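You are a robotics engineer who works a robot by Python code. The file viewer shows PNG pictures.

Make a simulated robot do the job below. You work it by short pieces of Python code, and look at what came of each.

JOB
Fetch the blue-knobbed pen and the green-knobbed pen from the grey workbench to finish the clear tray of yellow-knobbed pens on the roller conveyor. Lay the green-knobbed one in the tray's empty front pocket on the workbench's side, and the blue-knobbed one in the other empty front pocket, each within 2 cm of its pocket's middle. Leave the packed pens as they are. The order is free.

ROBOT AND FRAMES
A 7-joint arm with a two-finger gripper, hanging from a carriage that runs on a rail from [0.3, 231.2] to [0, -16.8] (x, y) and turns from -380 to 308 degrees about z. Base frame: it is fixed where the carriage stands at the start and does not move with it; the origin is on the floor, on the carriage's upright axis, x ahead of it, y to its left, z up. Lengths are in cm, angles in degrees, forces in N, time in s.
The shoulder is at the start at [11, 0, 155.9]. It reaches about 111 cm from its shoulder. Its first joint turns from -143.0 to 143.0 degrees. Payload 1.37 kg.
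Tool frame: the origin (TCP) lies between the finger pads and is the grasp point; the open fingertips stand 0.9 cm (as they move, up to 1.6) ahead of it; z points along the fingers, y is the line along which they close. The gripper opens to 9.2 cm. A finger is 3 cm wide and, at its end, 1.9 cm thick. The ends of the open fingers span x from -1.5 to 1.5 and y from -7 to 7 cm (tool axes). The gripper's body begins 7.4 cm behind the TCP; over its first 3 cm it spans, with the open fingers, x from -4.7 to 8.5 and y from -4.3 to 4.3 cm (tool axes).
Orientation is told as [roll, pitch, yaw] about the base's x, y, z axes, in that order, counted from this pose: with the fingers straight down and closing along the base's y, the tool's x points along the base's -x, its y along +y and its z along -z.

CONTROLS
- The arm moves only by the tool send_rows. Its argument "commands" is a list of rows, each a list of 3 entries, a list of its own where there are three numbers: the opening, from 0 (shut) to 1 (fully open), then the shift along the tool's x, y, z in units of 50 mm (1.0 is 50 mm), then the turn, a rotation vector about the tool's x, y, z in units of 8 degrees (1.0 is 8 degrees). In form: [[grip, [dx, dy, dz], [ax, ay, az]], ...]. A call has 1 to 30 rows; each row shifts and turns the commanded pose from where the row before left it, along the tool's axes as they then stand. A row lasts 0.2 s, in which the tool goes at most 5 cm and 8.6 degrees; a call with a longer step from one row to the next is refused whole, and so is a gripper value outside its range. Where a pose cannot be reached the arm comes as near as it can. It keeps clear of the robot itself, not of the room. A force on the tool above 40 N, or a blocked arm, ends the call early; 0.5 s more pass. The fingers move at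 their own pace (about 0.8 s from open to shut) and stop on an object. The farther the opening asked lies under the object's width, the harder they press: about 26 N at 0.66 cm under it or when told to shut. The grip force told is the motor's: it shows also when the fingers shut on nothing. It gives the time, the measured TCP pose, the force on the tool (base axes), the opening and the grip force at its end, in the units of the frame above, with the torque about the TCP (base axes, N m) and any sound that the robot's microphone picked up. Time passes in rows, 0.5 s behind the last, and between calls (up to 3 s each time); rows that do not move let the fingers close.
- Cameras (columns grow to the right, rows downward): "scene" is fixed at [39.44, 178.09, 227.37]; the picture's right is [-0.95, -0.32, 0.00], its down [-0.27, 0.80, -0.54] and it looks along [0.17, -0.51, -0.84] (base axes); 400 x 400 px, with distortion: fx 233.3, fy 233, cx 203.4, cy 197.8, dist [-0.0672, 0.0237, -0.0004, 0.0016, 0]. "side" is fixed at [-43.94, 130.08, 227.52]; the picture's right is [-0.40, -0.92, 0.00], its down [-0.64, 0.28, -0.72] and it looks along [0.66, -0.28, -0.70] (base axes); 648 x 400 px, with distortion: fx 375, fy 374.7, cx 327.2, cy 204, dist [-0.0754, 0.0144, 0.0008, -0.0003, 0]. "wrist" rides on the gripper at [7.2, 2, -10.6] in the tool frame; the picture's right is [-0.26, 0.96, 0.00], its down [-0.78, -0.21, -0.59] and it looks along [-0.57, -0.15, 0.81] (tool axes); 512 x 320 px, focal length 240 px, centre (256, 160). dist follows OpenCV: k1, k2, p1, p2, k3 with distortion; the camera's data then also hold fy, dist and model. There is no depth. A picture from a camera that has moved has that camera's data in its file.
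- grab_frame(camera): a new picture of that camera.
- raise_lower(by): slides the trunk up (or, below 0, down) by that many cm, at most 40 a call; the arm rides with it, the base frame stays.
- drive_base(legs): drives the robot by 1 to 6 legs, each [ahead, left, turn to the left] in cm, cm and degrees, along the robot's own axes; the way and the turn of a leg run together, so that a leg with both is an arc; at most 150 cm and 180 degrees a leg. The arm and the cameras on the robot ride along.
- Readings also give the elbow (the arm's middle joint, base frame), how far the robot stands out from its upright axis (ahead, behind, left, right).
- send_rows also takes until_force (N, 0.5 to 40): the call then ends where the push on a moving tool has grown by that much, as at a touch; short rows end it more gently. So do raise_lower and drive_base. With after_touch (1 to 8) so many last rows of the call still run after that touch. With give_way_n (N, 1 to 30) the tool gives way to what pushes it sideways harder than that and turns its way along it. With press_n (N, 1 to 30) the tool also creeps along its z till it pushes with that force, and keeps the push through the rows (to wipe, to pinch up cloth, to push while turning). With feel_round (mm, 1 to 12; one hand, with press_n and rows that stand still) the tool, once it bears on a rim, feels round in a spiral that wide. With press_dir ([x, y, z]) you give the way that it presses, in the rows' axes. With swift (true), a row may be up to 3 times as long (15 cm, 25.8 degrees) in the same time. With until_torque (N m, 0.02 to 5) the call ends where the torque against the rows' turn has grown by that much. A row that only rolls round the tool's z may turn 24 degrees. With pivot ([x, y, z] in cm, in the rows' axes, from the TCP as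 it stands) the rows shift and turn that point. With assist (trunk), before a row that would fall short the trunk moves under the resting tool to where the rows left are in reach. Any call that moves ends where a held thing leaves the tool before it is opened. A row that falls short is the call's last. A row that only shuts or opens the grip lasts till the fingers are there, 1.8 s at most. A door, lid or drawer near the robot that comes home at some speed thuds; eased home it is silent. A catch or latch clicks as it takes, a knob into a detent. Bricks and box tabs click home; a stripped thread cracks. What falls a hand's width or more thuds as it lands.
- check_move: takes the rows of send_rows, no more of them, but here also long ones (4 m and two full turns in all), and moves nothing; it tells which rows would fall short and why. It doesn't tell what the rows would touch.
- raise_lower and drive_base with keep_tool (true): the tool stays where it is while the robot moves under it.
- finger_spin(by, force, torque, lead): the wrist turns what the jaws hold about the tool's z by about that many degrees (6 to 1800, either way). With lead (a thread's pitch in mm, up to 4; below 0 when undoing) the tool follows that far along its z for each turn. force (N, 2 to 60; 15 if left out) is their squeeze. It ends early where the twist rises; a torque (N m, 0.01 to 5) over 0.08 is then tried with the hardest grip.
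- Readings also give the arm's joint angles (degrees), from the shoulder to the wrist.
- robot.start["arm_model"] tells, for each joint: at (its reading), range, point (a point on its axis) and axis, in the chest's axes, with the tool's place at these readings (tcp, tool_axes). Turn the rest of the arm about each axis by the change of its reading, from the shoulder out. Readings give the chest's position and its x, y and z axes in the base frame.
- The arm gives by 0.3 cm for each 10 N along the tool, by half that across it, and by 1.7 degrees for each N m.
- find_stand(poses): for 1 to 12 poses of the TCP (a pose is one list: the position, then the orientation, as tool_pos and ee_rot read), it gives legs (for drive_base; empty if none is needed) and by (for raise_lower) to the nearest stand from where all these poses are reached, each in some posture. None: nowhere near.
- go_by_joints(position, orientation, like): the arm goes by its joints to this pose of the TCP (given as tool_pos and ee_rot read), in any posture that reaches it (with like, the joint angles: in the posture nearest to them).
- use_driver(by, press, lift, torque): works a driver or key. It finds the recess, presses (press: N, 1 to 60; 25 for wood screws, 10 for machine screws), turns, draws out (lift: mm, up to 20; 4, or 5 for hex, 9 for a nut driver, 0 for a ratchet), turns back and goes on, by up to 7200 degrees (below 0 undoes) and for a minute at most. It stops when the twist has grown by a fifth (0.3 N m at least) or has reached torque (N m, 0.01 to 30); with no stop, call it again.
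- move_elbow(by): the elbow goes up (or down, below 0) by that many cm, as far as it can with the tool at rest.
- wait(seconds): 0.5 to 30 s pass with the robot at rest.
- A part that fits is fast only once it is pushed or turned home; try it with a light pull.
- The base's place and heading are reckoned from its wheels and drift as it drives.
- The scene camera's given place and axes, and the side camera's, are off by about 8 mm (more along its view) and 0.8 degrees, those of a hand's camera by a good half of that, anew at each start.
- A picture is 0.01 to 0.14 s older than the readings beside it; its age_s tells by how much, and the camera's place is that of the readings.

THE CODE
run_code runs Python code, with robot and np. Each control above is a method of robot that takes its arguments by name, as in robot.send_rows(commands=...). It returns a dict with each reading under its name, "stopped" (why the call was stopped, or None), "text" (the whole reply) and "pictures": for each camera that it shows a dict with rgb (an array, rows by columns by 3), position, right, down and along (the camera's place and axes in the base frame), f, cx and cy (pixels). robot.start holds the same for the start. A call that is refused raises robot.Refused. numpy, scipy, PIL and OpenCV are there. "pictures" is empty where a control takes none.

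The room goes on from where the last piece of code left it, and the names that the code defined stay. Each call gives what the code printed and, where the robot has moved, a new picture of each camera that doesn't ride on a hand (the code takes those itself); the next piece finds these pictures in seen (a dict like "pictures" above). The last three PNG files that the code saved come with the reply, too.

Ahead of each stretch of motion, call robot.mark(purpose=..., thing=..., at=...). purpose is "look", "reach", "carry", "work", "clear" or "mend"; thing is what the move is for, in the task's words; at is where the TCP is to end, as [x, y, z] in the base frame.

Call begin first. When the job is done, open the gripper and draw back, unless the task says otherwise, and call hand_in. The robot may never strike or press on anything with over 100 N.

Request:
begin()

```text
The code runs in /workdir/runs/start0.
clock: 0.0
tool_pos: [34.45, -56.93, 107.44]
ee_rot: [0.0, 0.0, 0.1]
contact_force: [-0.4, -0.2, -0.4]
torque: [-0.01, 0.0, 0.0]
finger_gap: 9.2
finger_force: 0.0
joint angles: [23.1, 17.6, 35.0, 12.4, 40.1, -39.3, -67.1]
elbow: [25.66, -36.34, 129.62]
trunk travel left (down, up): [-39.1, 19.0]
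robot x, y, heading: [-0.08, 0.14, 0.2]
stands out: [40.6, 14.0, 10.1, 63.9]
chest position: [-0.01, 0.02, 147.5]
chest axes: [[1.0, 0.0, 0.0], [0.0, 1.0, 0.0], [0.0, 0.0, 1.0]]
at 0 s; pictures: scene, side
```

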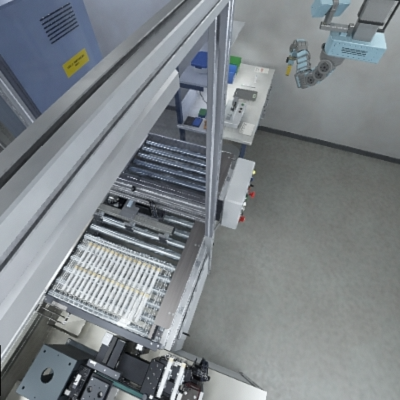

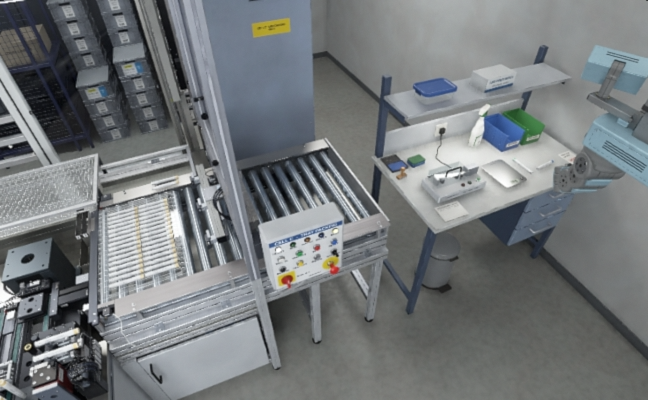

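```python
import cv2
from PIL import Image
print(robot.start.keys())
print(robot.start['text'])
print(robot.start['arm_model'])
P={}
for c in ['scene','side','wrist']:
    r=robot.grab_frame(camera=c)
    p=r['pictures'][c]; P[c]=p
    print(c,{k:v for k,v in p.items() if k!='rgb'})
    im=Image.fromarray(p['rgb']); im.resize((im.width*3,im.height*3),Image.LANCZOS).save(c+'0.png')
```

```text
dict_keys(['stopped', 'text', 'clock', 'tool_pos', 'ee_rot', 'contact_force', 'torque', 'finger_gap', 'finger_force', 'joint angles', 'elbow', 'trunk travel left (down, up)', 'robot x, y, heading', 'stands out', 'chest position', 'chest axes', 'pictures', 'arm_model'])
clock: 0.0
tool_pos: [34.45, -56.93, 107.44]
ee_rot: [0.0, 0.0, 0.1]
contact_force: [-0.4, -0.2, -0.4]
torque: [-0.01, 0.0, 0.0]
finger_gap: 9.2
finger_force: 0.0
joint angles: [23.1, 17.6, 35.0, 12.4, 40.1, -39.3, -67.1]
elbow: [25.66, -36.34, 129.62]
trunk travel left (down, up): [-39.1, 19.0]
robot x, y, heading: [-0.08, 0.14, 0.2]
stands out: [40.6, 14.0, 10.1, 63.9]
chest position: [-0.01, 0.02, 147.5]
chest axes: [[1.0, 0.0, 0.0], [0.0, 1.0, 0.0], [0.0, 0.0, 1.0]]
{'at': [23.1, 17.57, 35.03, 12.35, 40.12, -39.34, -67.05], 'range': [[-141.0, 141.0], [-24.0, 37.0], [-36.0, 36.0], [-17.0, 37.0], [-164.0, 164.0], [-39.0, 39.0], [-172.0, 172.0]], 'point': [[11.0, 0.0, 8.5], [16.5, -2.35, -12.07], [24.04, -9.82, -19.59], [25.73, -36.21, -18.08], [28.09, -41.75, -14.88], [34.49, -56.83, -18.64], [34.48, -56.83, -24.64]], 'axis': [[0.0, 0.0, -1.0], [-1.1772, -2.7594, 0.0], [-1.1147, 0.4756, -1.591], [-3.2866, -0.0811, 2.2786], [0.3455, -0.8125, 0.4695], [-2.7613, -1.1727, 0.0028], [-0.001, 0.0, -1.0]], 'slides': [False, False, False, False, False, False, False], 'tcp': [34.47, -56.83, -39.94], 'tool_axes': [[-1.0, -0.0011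, 0.001], [-0.0011, 1.0, 0.0], [-0.001, 0.0, -1.0]]}
scene {'position': array([ 39.44, 178.09, 227.37]), 'right': array([-0.9472, -0.3207,  0.    ]), 'down': array([-0.2695,  0.796 , -0.542 ]), 'along': array([ 0.1738, -0.5133, -0.8404]), 'f': 233.3, 'cx': 203.4, 'cy': 197.8, 'fy': 233.0, 'dist': array([-0.0672,  0.0237, -0.0004,  0.0016,  0.    ]), 'model': 'radial', 'age_s': 0.114}
side {'position': array([-43.94, 130.08, 227.52]), 'right': array([-0.3953, -0.9186,  0.    ]), 'down': array([-0.6405,  0.2756, -0.7168]), 'along': array([ 0.6584, -0.2833, -0.6973]), 'f': 375.0, 'cx': 327.2, 'cy': 204.0, 'fy': 374.7, 'dist': array([-0.0754,  0.0144,  0.0008, -0.0003,  0.    ]), 'model': 'radial', 'age_s': 0.121}
wrist {'position': array([ 27.3 , -54.87, 117.93]), 'right': array([2.602e-01, 9.656e-01, 6.000e-04]), 'down': array([ 0.7807, -0.2108,  0.5883]), 'along': array([ 0.5681, -0.1527, -0.8086]), 'f': 239.5, 'cx': 256.0, 'cy': 160.0, 'age_s': 0.136}
at 0 s; pictures: scene0.png, side0.png, wrist0.png
```

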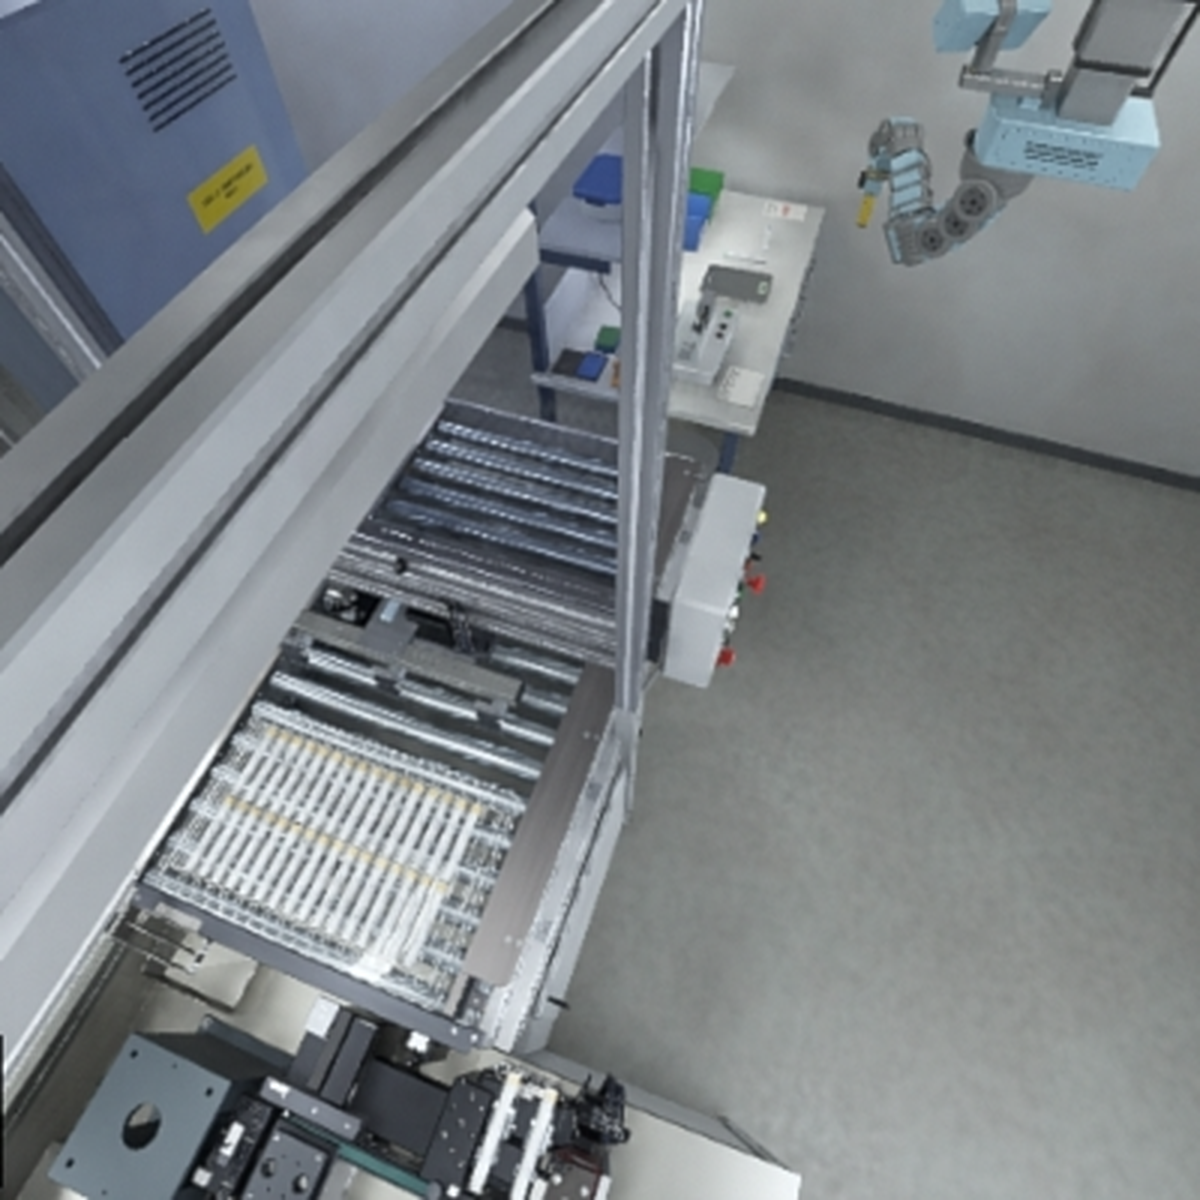

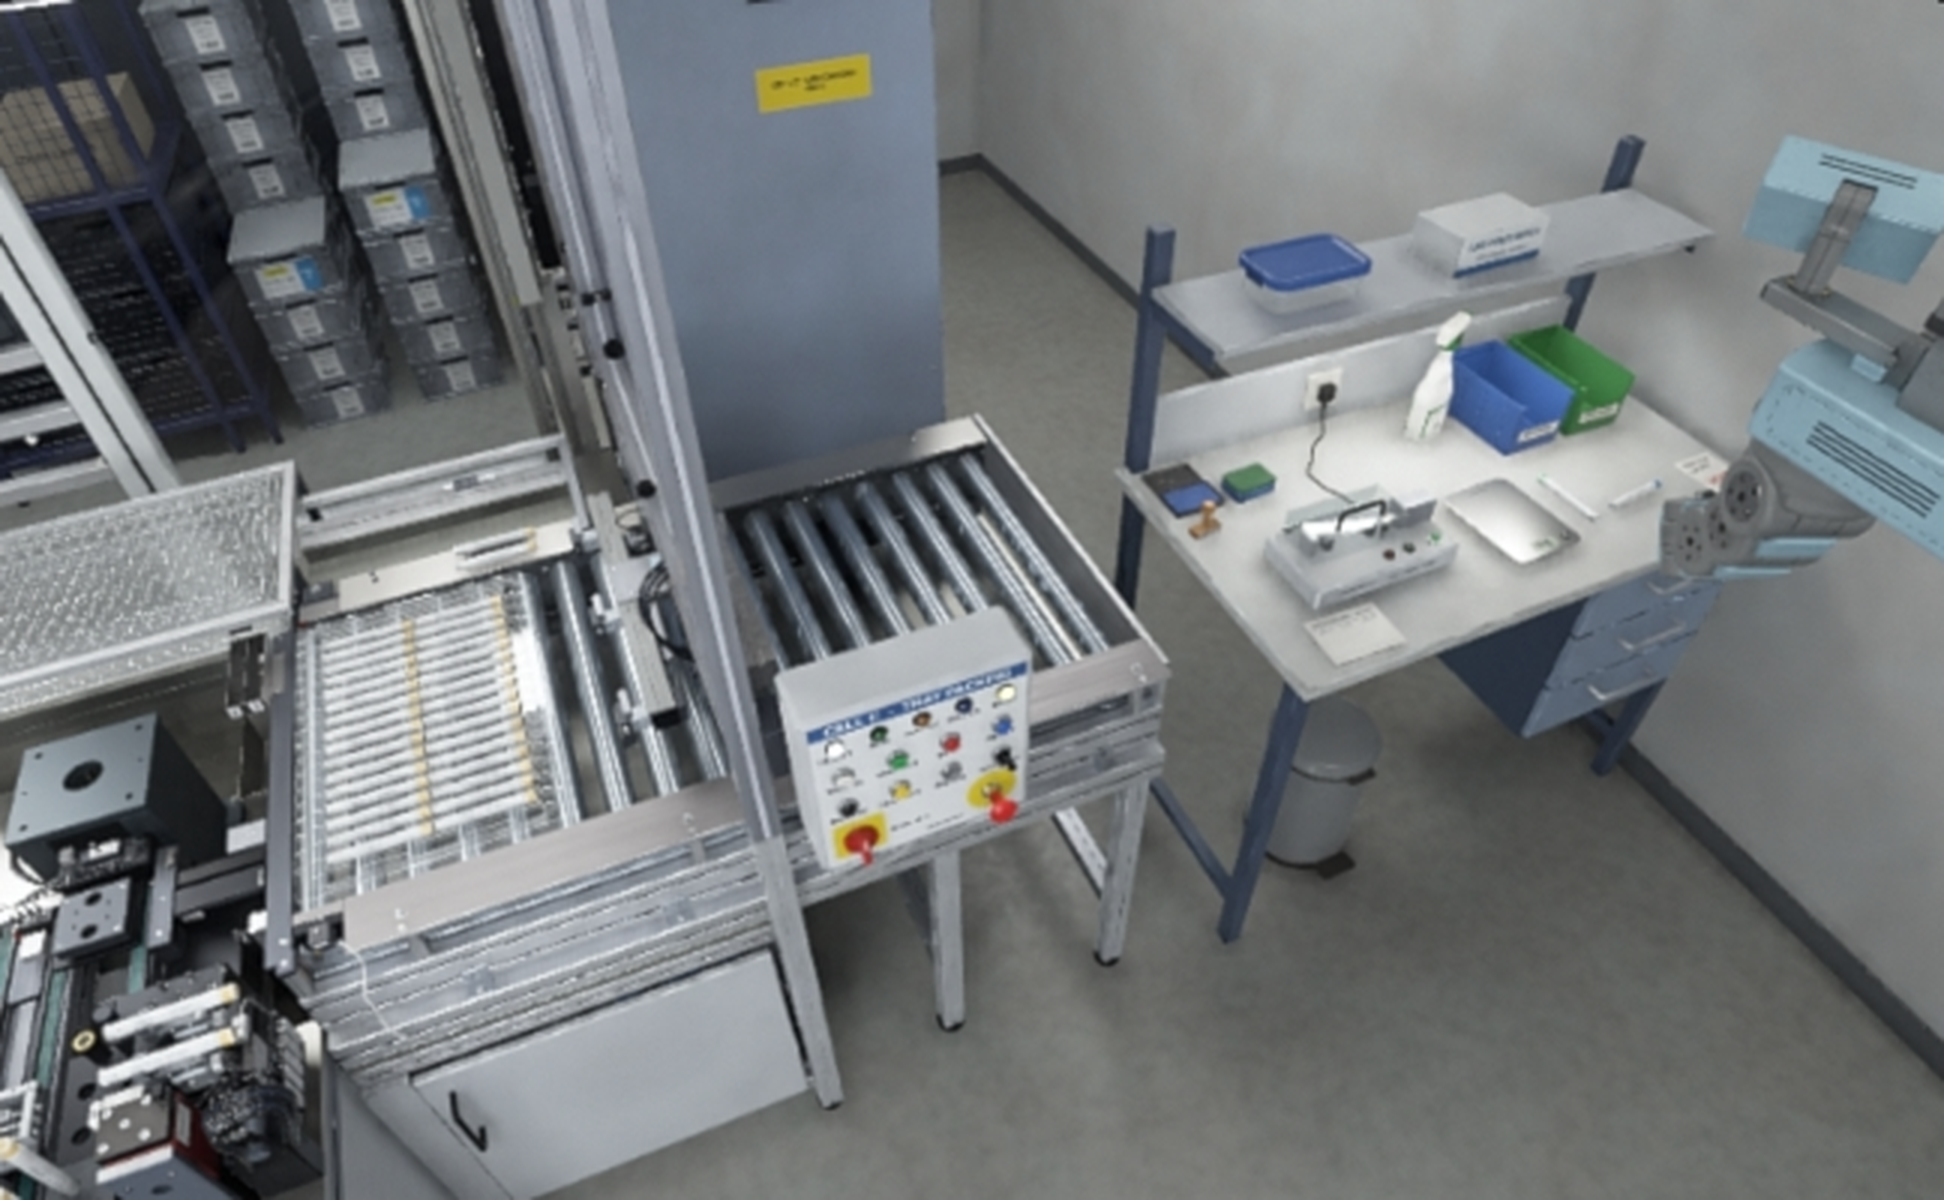

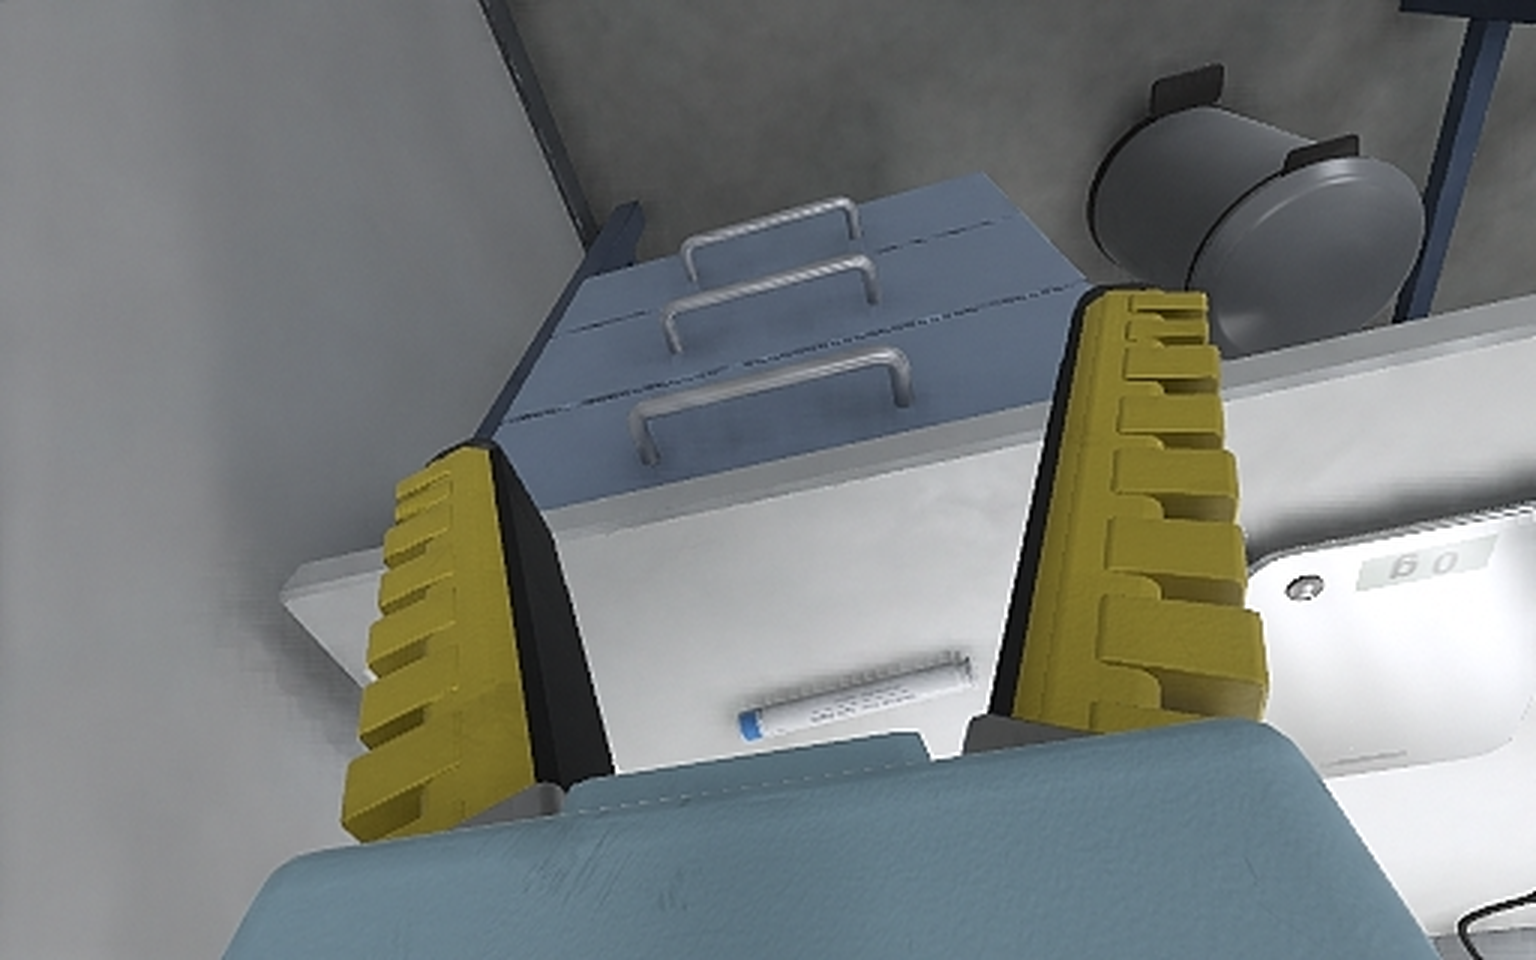

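```python
from scipy.spatial.transform import Rotation as Rot
def avg(c,n=8):
    ims=[]
    for i in range(n):
        p=robot.grab_frame(camera=c)['pictures'][c]; ims.append(p['rgb'].astype(float))
    p=dict(p); p['rgb']=np.clip(np.mean(ims,0),0,255).astype(np.uint8); return p
def KD(p):
    K=np.array([[p['f'],0,p['cx']],[0,p.get('fy',p['f']),p['cy']],[0,0,1.]])
    return K,np.array(p.get('dist',np.zeros(5)),float)
def Rc(p): return np.array([p['right'],p['down'],p['along']],float)
def ray(p,uv):
    K,D=KD(p); x=cv2.undistortPoints(np.array([[uv]],float),K,D)[0,0]
    d=Rc(p).T@np.array([x[0],x[1],1]); return np.array(p['position'],float),d/np.linalg.norm(d)
def onz(p,uv,z):
    o,d=ray(p,uv); return o+d*(z-o[2])/d[2]
def proj(p,X):
    K,D=KD(p); X=np.atleast_2d(np.array(X,float)); Xc=(X-p['position'])@Rc(p).T
    return cv2.projectPoints(Xc,np.zeros(3),np.zeros(3),K,D)[0].reshape(-1,2)
def tri(*obs):
    A=np.zeros((3,3));b=np.zeros(3);rs=[]
    for p,uv in obs:
        o,d=ray(p,uv); M=np.eye(3)-np.outer(d,d);A+=M;b+=M@o;rs.append((o,M))
    X=np.linalg.solve(A,b); return X.round(2),[round(float(np.linalg.norm(M@(X-o))),2) for o,M in rs]
from PIL import ImageDraw
def crop(p,x0,y0,x1,y1,s,name,step=10,pts=None):
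    im=Image.fromarray(p['rgb']).crop((x0,y0,x1,y1)).resize(((x1-x0)*s,(y1-y0)*s),Image.BICUBIC)
    d=ImageDraw.Draw(im)
    for x in range((x0//step+1)*step,x1,step):
        X=(x-x0+.5)*s; d.line([X,0,X,8],fill=(255,0,0)); d.text((X-8,9),str(x),fill=(255,0,0))
    for y in range((y0//step+1)*step,y1,step):
        Y=(y-y0+.5)*s; d.line([0,Y,8,Y],fill=(255,0,0)); d.text((10,Y-5),str(y),fill=(255,0,0))
    if pts is not None:
        for u,v in pts:
            X=(u-x0+.5)*s;Y=(v-y0+.5)*s; d.ellipse([X-3,Y-3,X+3,Y+3],outline=(255,0,255))
    im.save(name)
np.set_printoptions(suppress=True,precision=2)
for c in ['scene','side','wrist']: P[c]=avg(c)
print(robot.grab_frame(camera='wrist')['text'])
crop(P['side'],470,120,590,220,10,'a.png')
crop(P['scene'],200,50,300,160,10,'b.png')
crop(P['scene'],35,210,205,360,7,'c.png')
```

```text
taken
at 0 s; pictures: a.png, b.png, c.png
```

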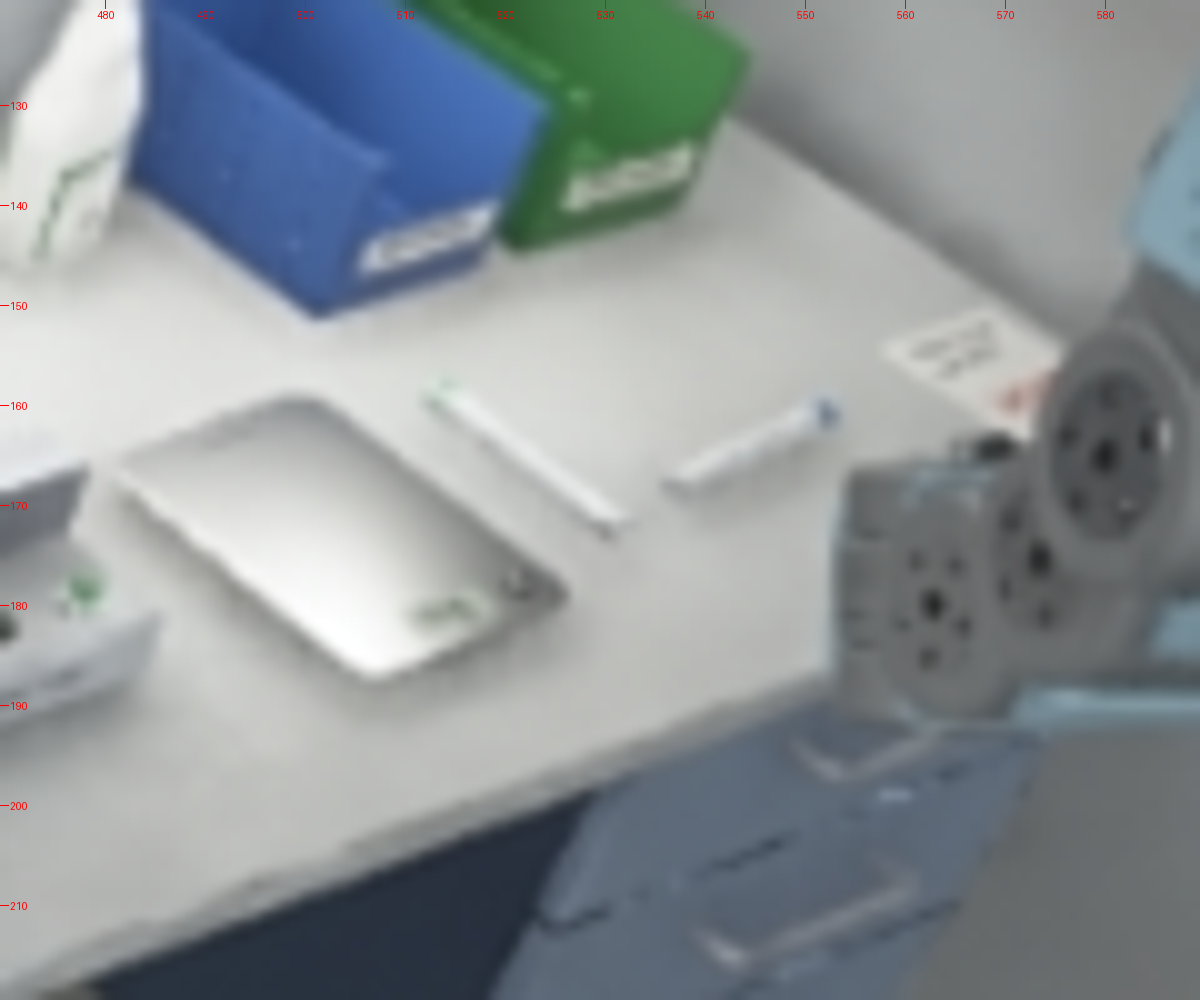

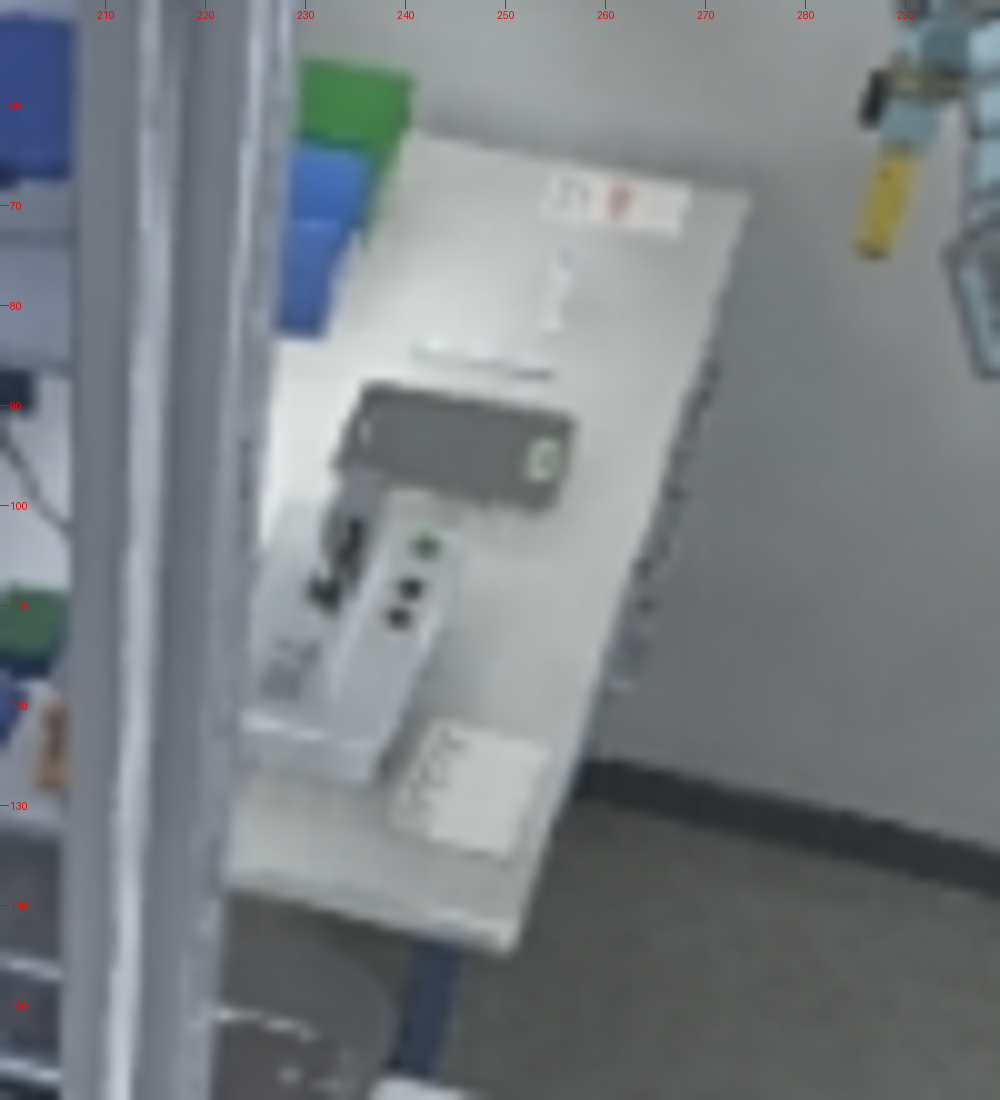

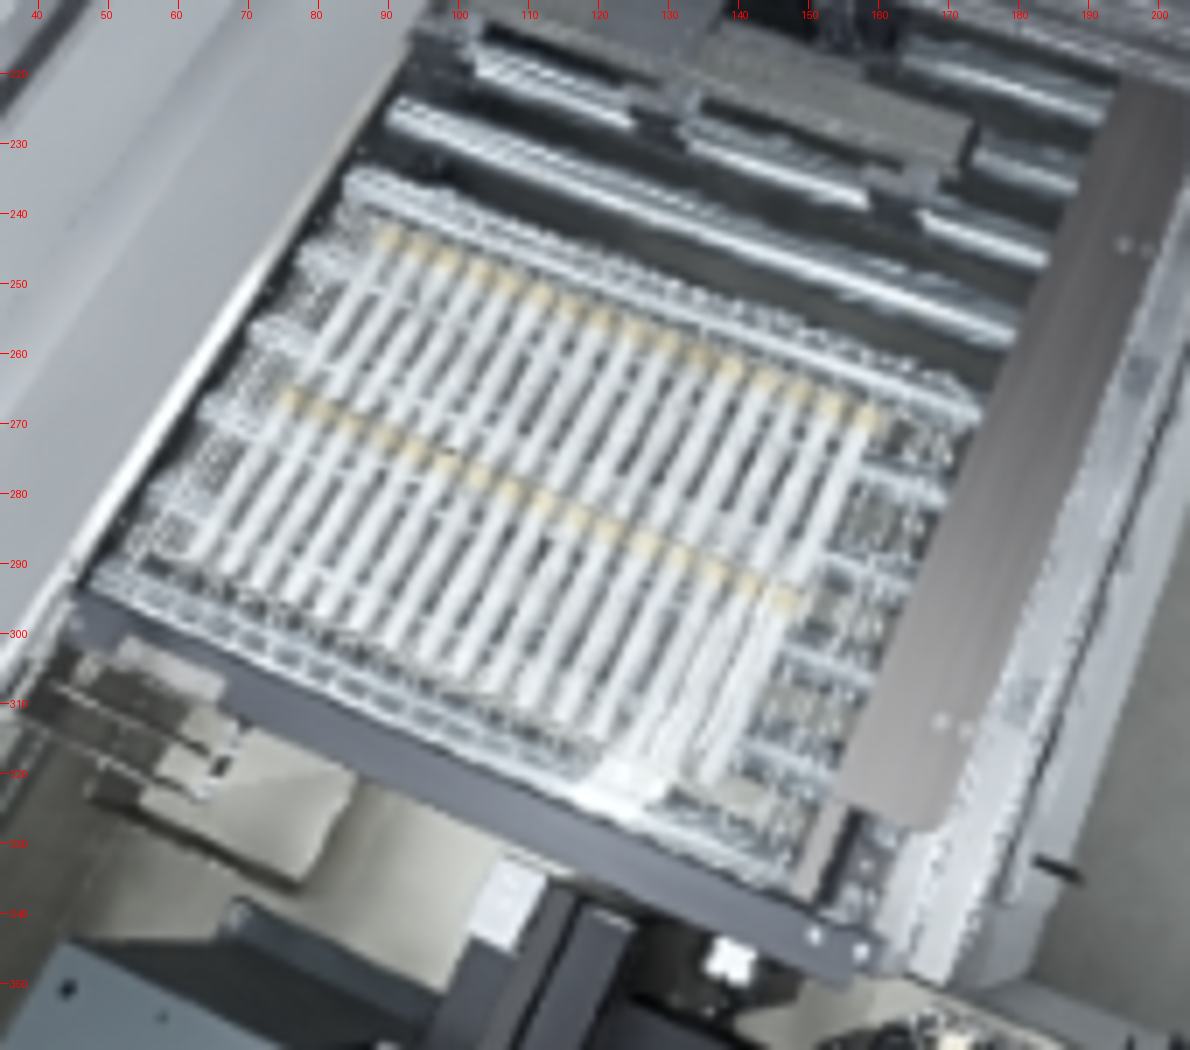

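```python
crop(P['side'],85,175,225,325,8,'a.png')
crop(P['wrist'],220,190,360,270,9,'b.png')
crop(P['side'],130,0,400,400,3,'c.png',step=20)
S,C,W=P['side'],P['scene'],P['wrist']
print('blue knob',tri((S,(552,160.7)),(C,(256,75.3))),tri((S,(552,160.7)),(C,(256,75.3)),(W,(249.5,241.5))))
print('blue tip',tri((S,(536.5,167.3)),(C,(254.5,82.3))),tri((S,(536.5,167.3)),(C,(254.5,82.3)),(W,(324,223))))
print('green knob',tri((S,(513.7,158.5)),(C,(241.5,84))))
print('green tip',tri((S,(531.7,171.7)),(C,(254.7,86))))
```

```text
blue knob (array([ 63.13, -62.4 ,  95.52]), [1.2, 1.2]) (array([ 63.79, -65.81,  92.82]), [1.2, 1.9, 1.41])
blue tip (array([ 61.85, -48.06,  95.9 ]), [1.26, 1.26]) (array([ 62.72, -52.22,  92.56]), [1.49, 2.03, 1.55])
green knob (array([ 73.65, -41.5 ,  95.63]), [1.07, 1.07])
green tip (array([ 60.52, -43.26,  95.01]), [1.17, 1.17])
at 0 s; pictures: a.png, b.png, c.png
```

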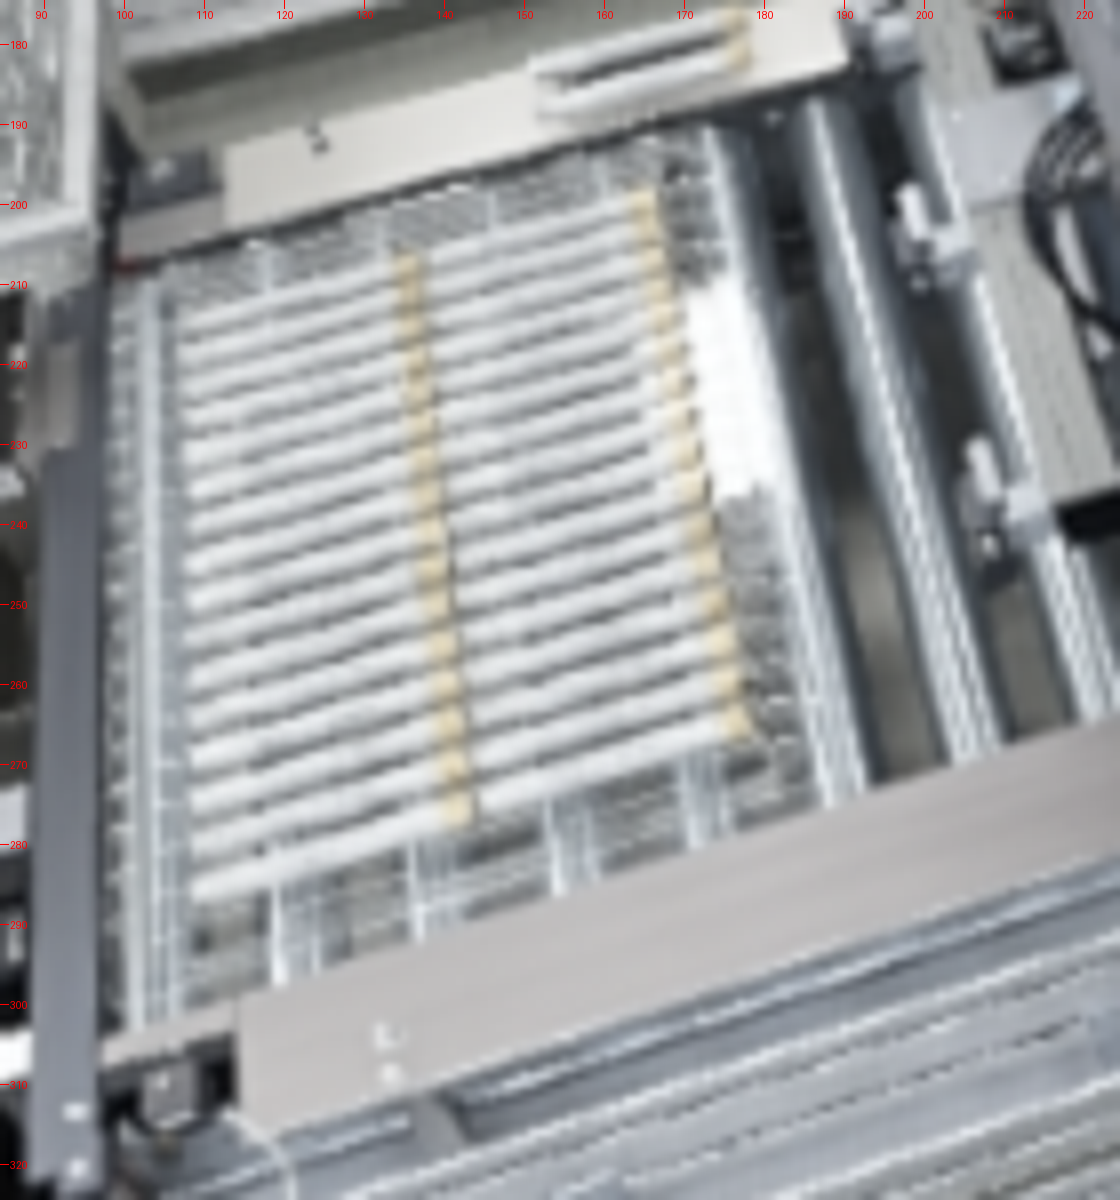

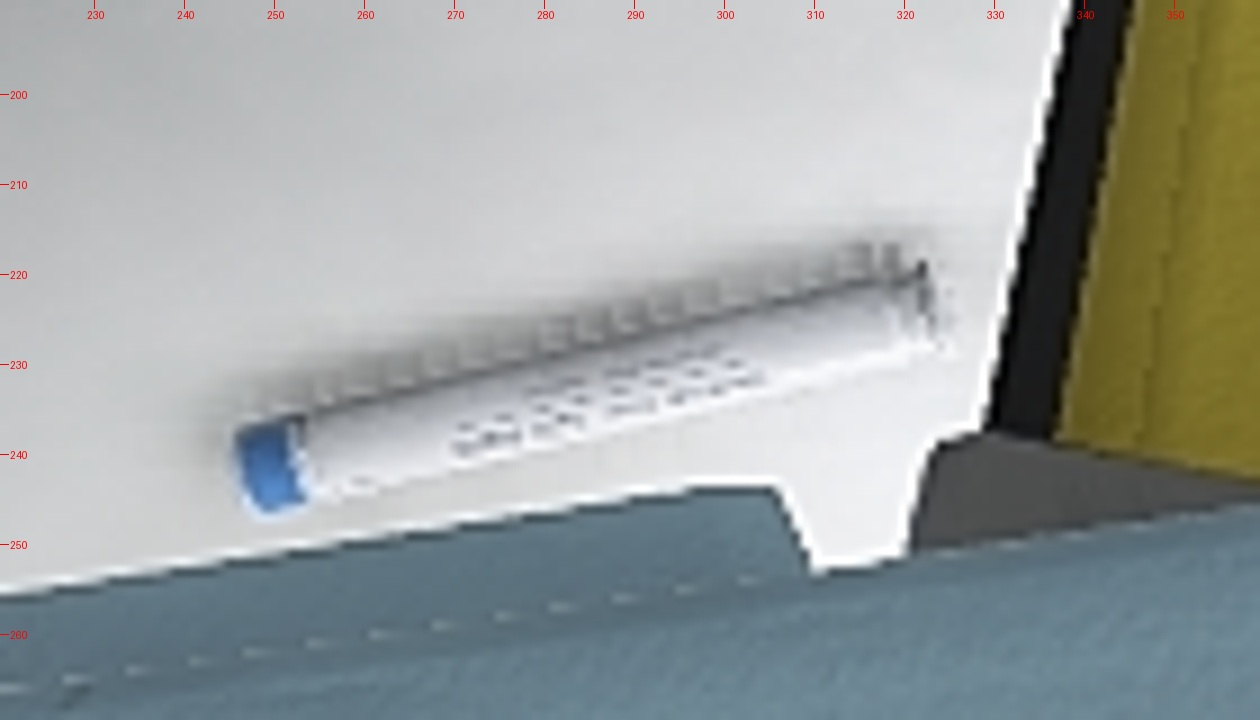

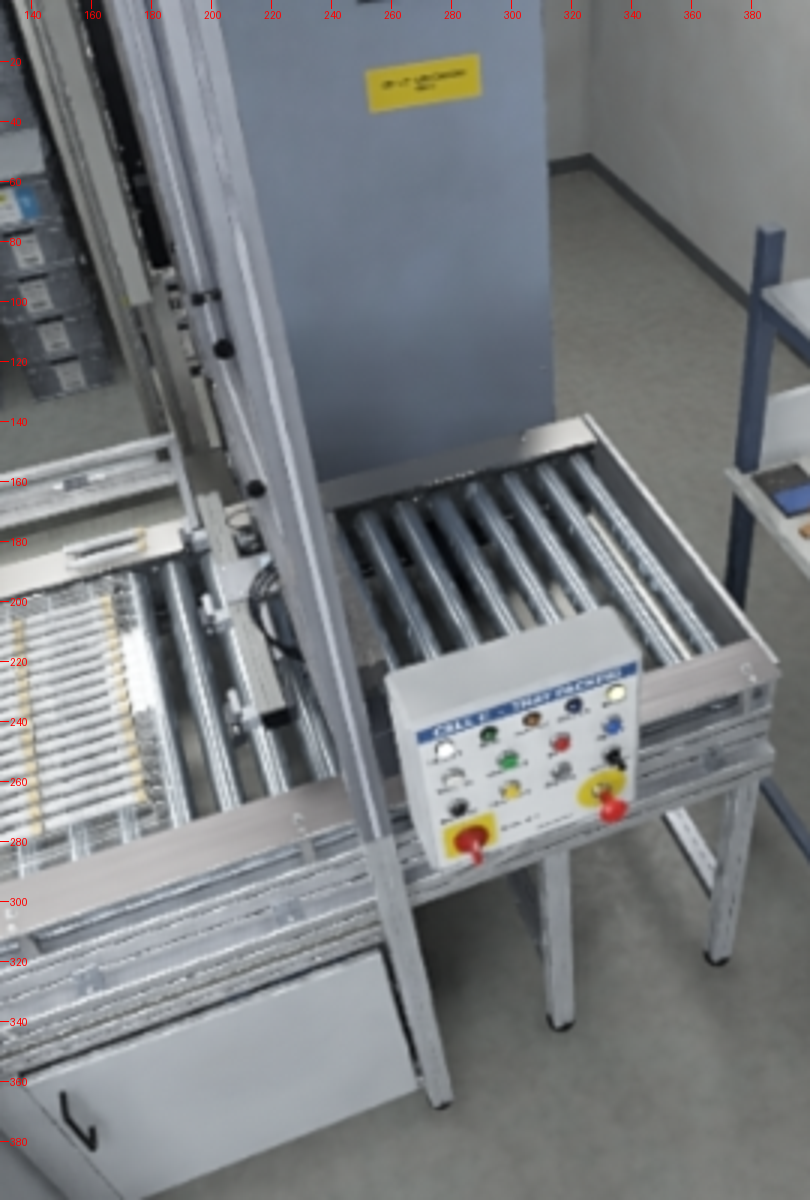

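```python
L={'knob front bench-side':((176.5,264.5),(158.3,269)),
'knob front other':((141.3,275.3),(146.5,295.3)),
'knob back bench-side':((165,199.5),(89.5,243.3)),
'knob back other':((135.3,207.5),(75.7,266.3)),
'tip front other':((108.3,286),(135.5,320)),
'screw1':((133,303.8),(168.8,312.5)),
'screw2':((133.2,308.7),(172.3,314)),
'screw3':((94,313.3),(150.7,343)),
'screw4':((94.2,320.5),(157.5,345.2)),
'screw5':((229,272.5),(195,244.5)),
'estop':((333.7,269),(252.3,194.5)),
'mainsw':((288.7,284),(242,219.3)),
'boxTL':((264,238),(240,214)),
'bench corner':((435.5,232),(251,143)),
'green lamp':((478,178.5),(242,104)),
'scale disp':((514,180.7),(253.7,95.3)),
'postbottom':((254,278),(208,237)),
}
for k,(a,b) in L.items(): print(k,tri((S,a),(C,b)))
print('scale disp',tri((S,(514,180.7)),(W,(475,188.5))))
print('scale btn',tri((S,(521.3,178)),(W,(435,195.7))))
print('blue knob',tri((S,(552,160.7)),(W,(249.5,241.5))))
print('tcp proj',proj(C,[34.45,-56.93,107.44]),proj(C,[34.45,-56.93+5.8,106.5]),proj(C,[34.45,-56.93-5.8,106.5]))
crop(C,130,0,300,300,4,'a.png',step=20)
crop(C,270,0,400,110,9,'b.png',step=10)
crop(S,0,200,200,400,6,'c.png',step=20)
```

```text
knob front bench-side (array([ 75.67, 151.69,  92.28]), [1.25, 1.25])
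knob front other (array([ 75.92, 167.16,  91.99]), [1.28, 1.28])
knob back bench-side (array([122.4 , 151.75,  92.5 ]), [1.63, 1.63])
knob back other (array([122.14, 166.99,  92.64]), [1.64, 1.64])
tip front other (array([ 75.72, 180.76,  92.16]), [1.75, 1.75])
screw1 (array([ 60.77, 171.1 ,  93.59]), [1.09, 1.09])
screw2 (array([ 58.77, 171.23,  93.11]), [1.19, 1.19])
screw3 (array([ 64.21, 187.37,  91.15]), [1.26, 1.26])
screw4 (array([ 60.51, 187.14,  91.34]), [1.3, 1.3])
screw5 (array([ 60.57, 130.93,  93.99]), [0.9, 0.9])
estop (array([ 36.13,  92.56, 106.28]), [0.49, 0.49])
mainsw (array([ 37.99, 110.7 , 104.27]), [0.73, 0.73])
boxTL (array([ 41.02, 118.52, 128.39]), [2.16, 2.16])
bench corner (array([47.28, 32.29, 90.6 ]), [1.13, 1.13])
green lamp (array([65.16, -6.31, 98.07]), [0.88, 0.88])
scale disp (array([ 58.27, -27.33,  95.15]), [1.05, 1.05])
postbottom (array([ 55.34, 121.96,  90.94]), [0.32, 0.32])
scale disp (array([ 59.65, -29.66,  91.67]), [0.24, 0.24])
scale btn (array([ 59.67, -35.24,  91.76]), [0.29, 0.29])
blue knob (array([ 65.11, -66.4 ,  90.78]), [0.57, 0.57])
tcp proj [[286.34  73.15]] [[285.31  77.12]] [[286.8   71.14]]
at 0 s; pictures: a.png, b.png, c.png
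```

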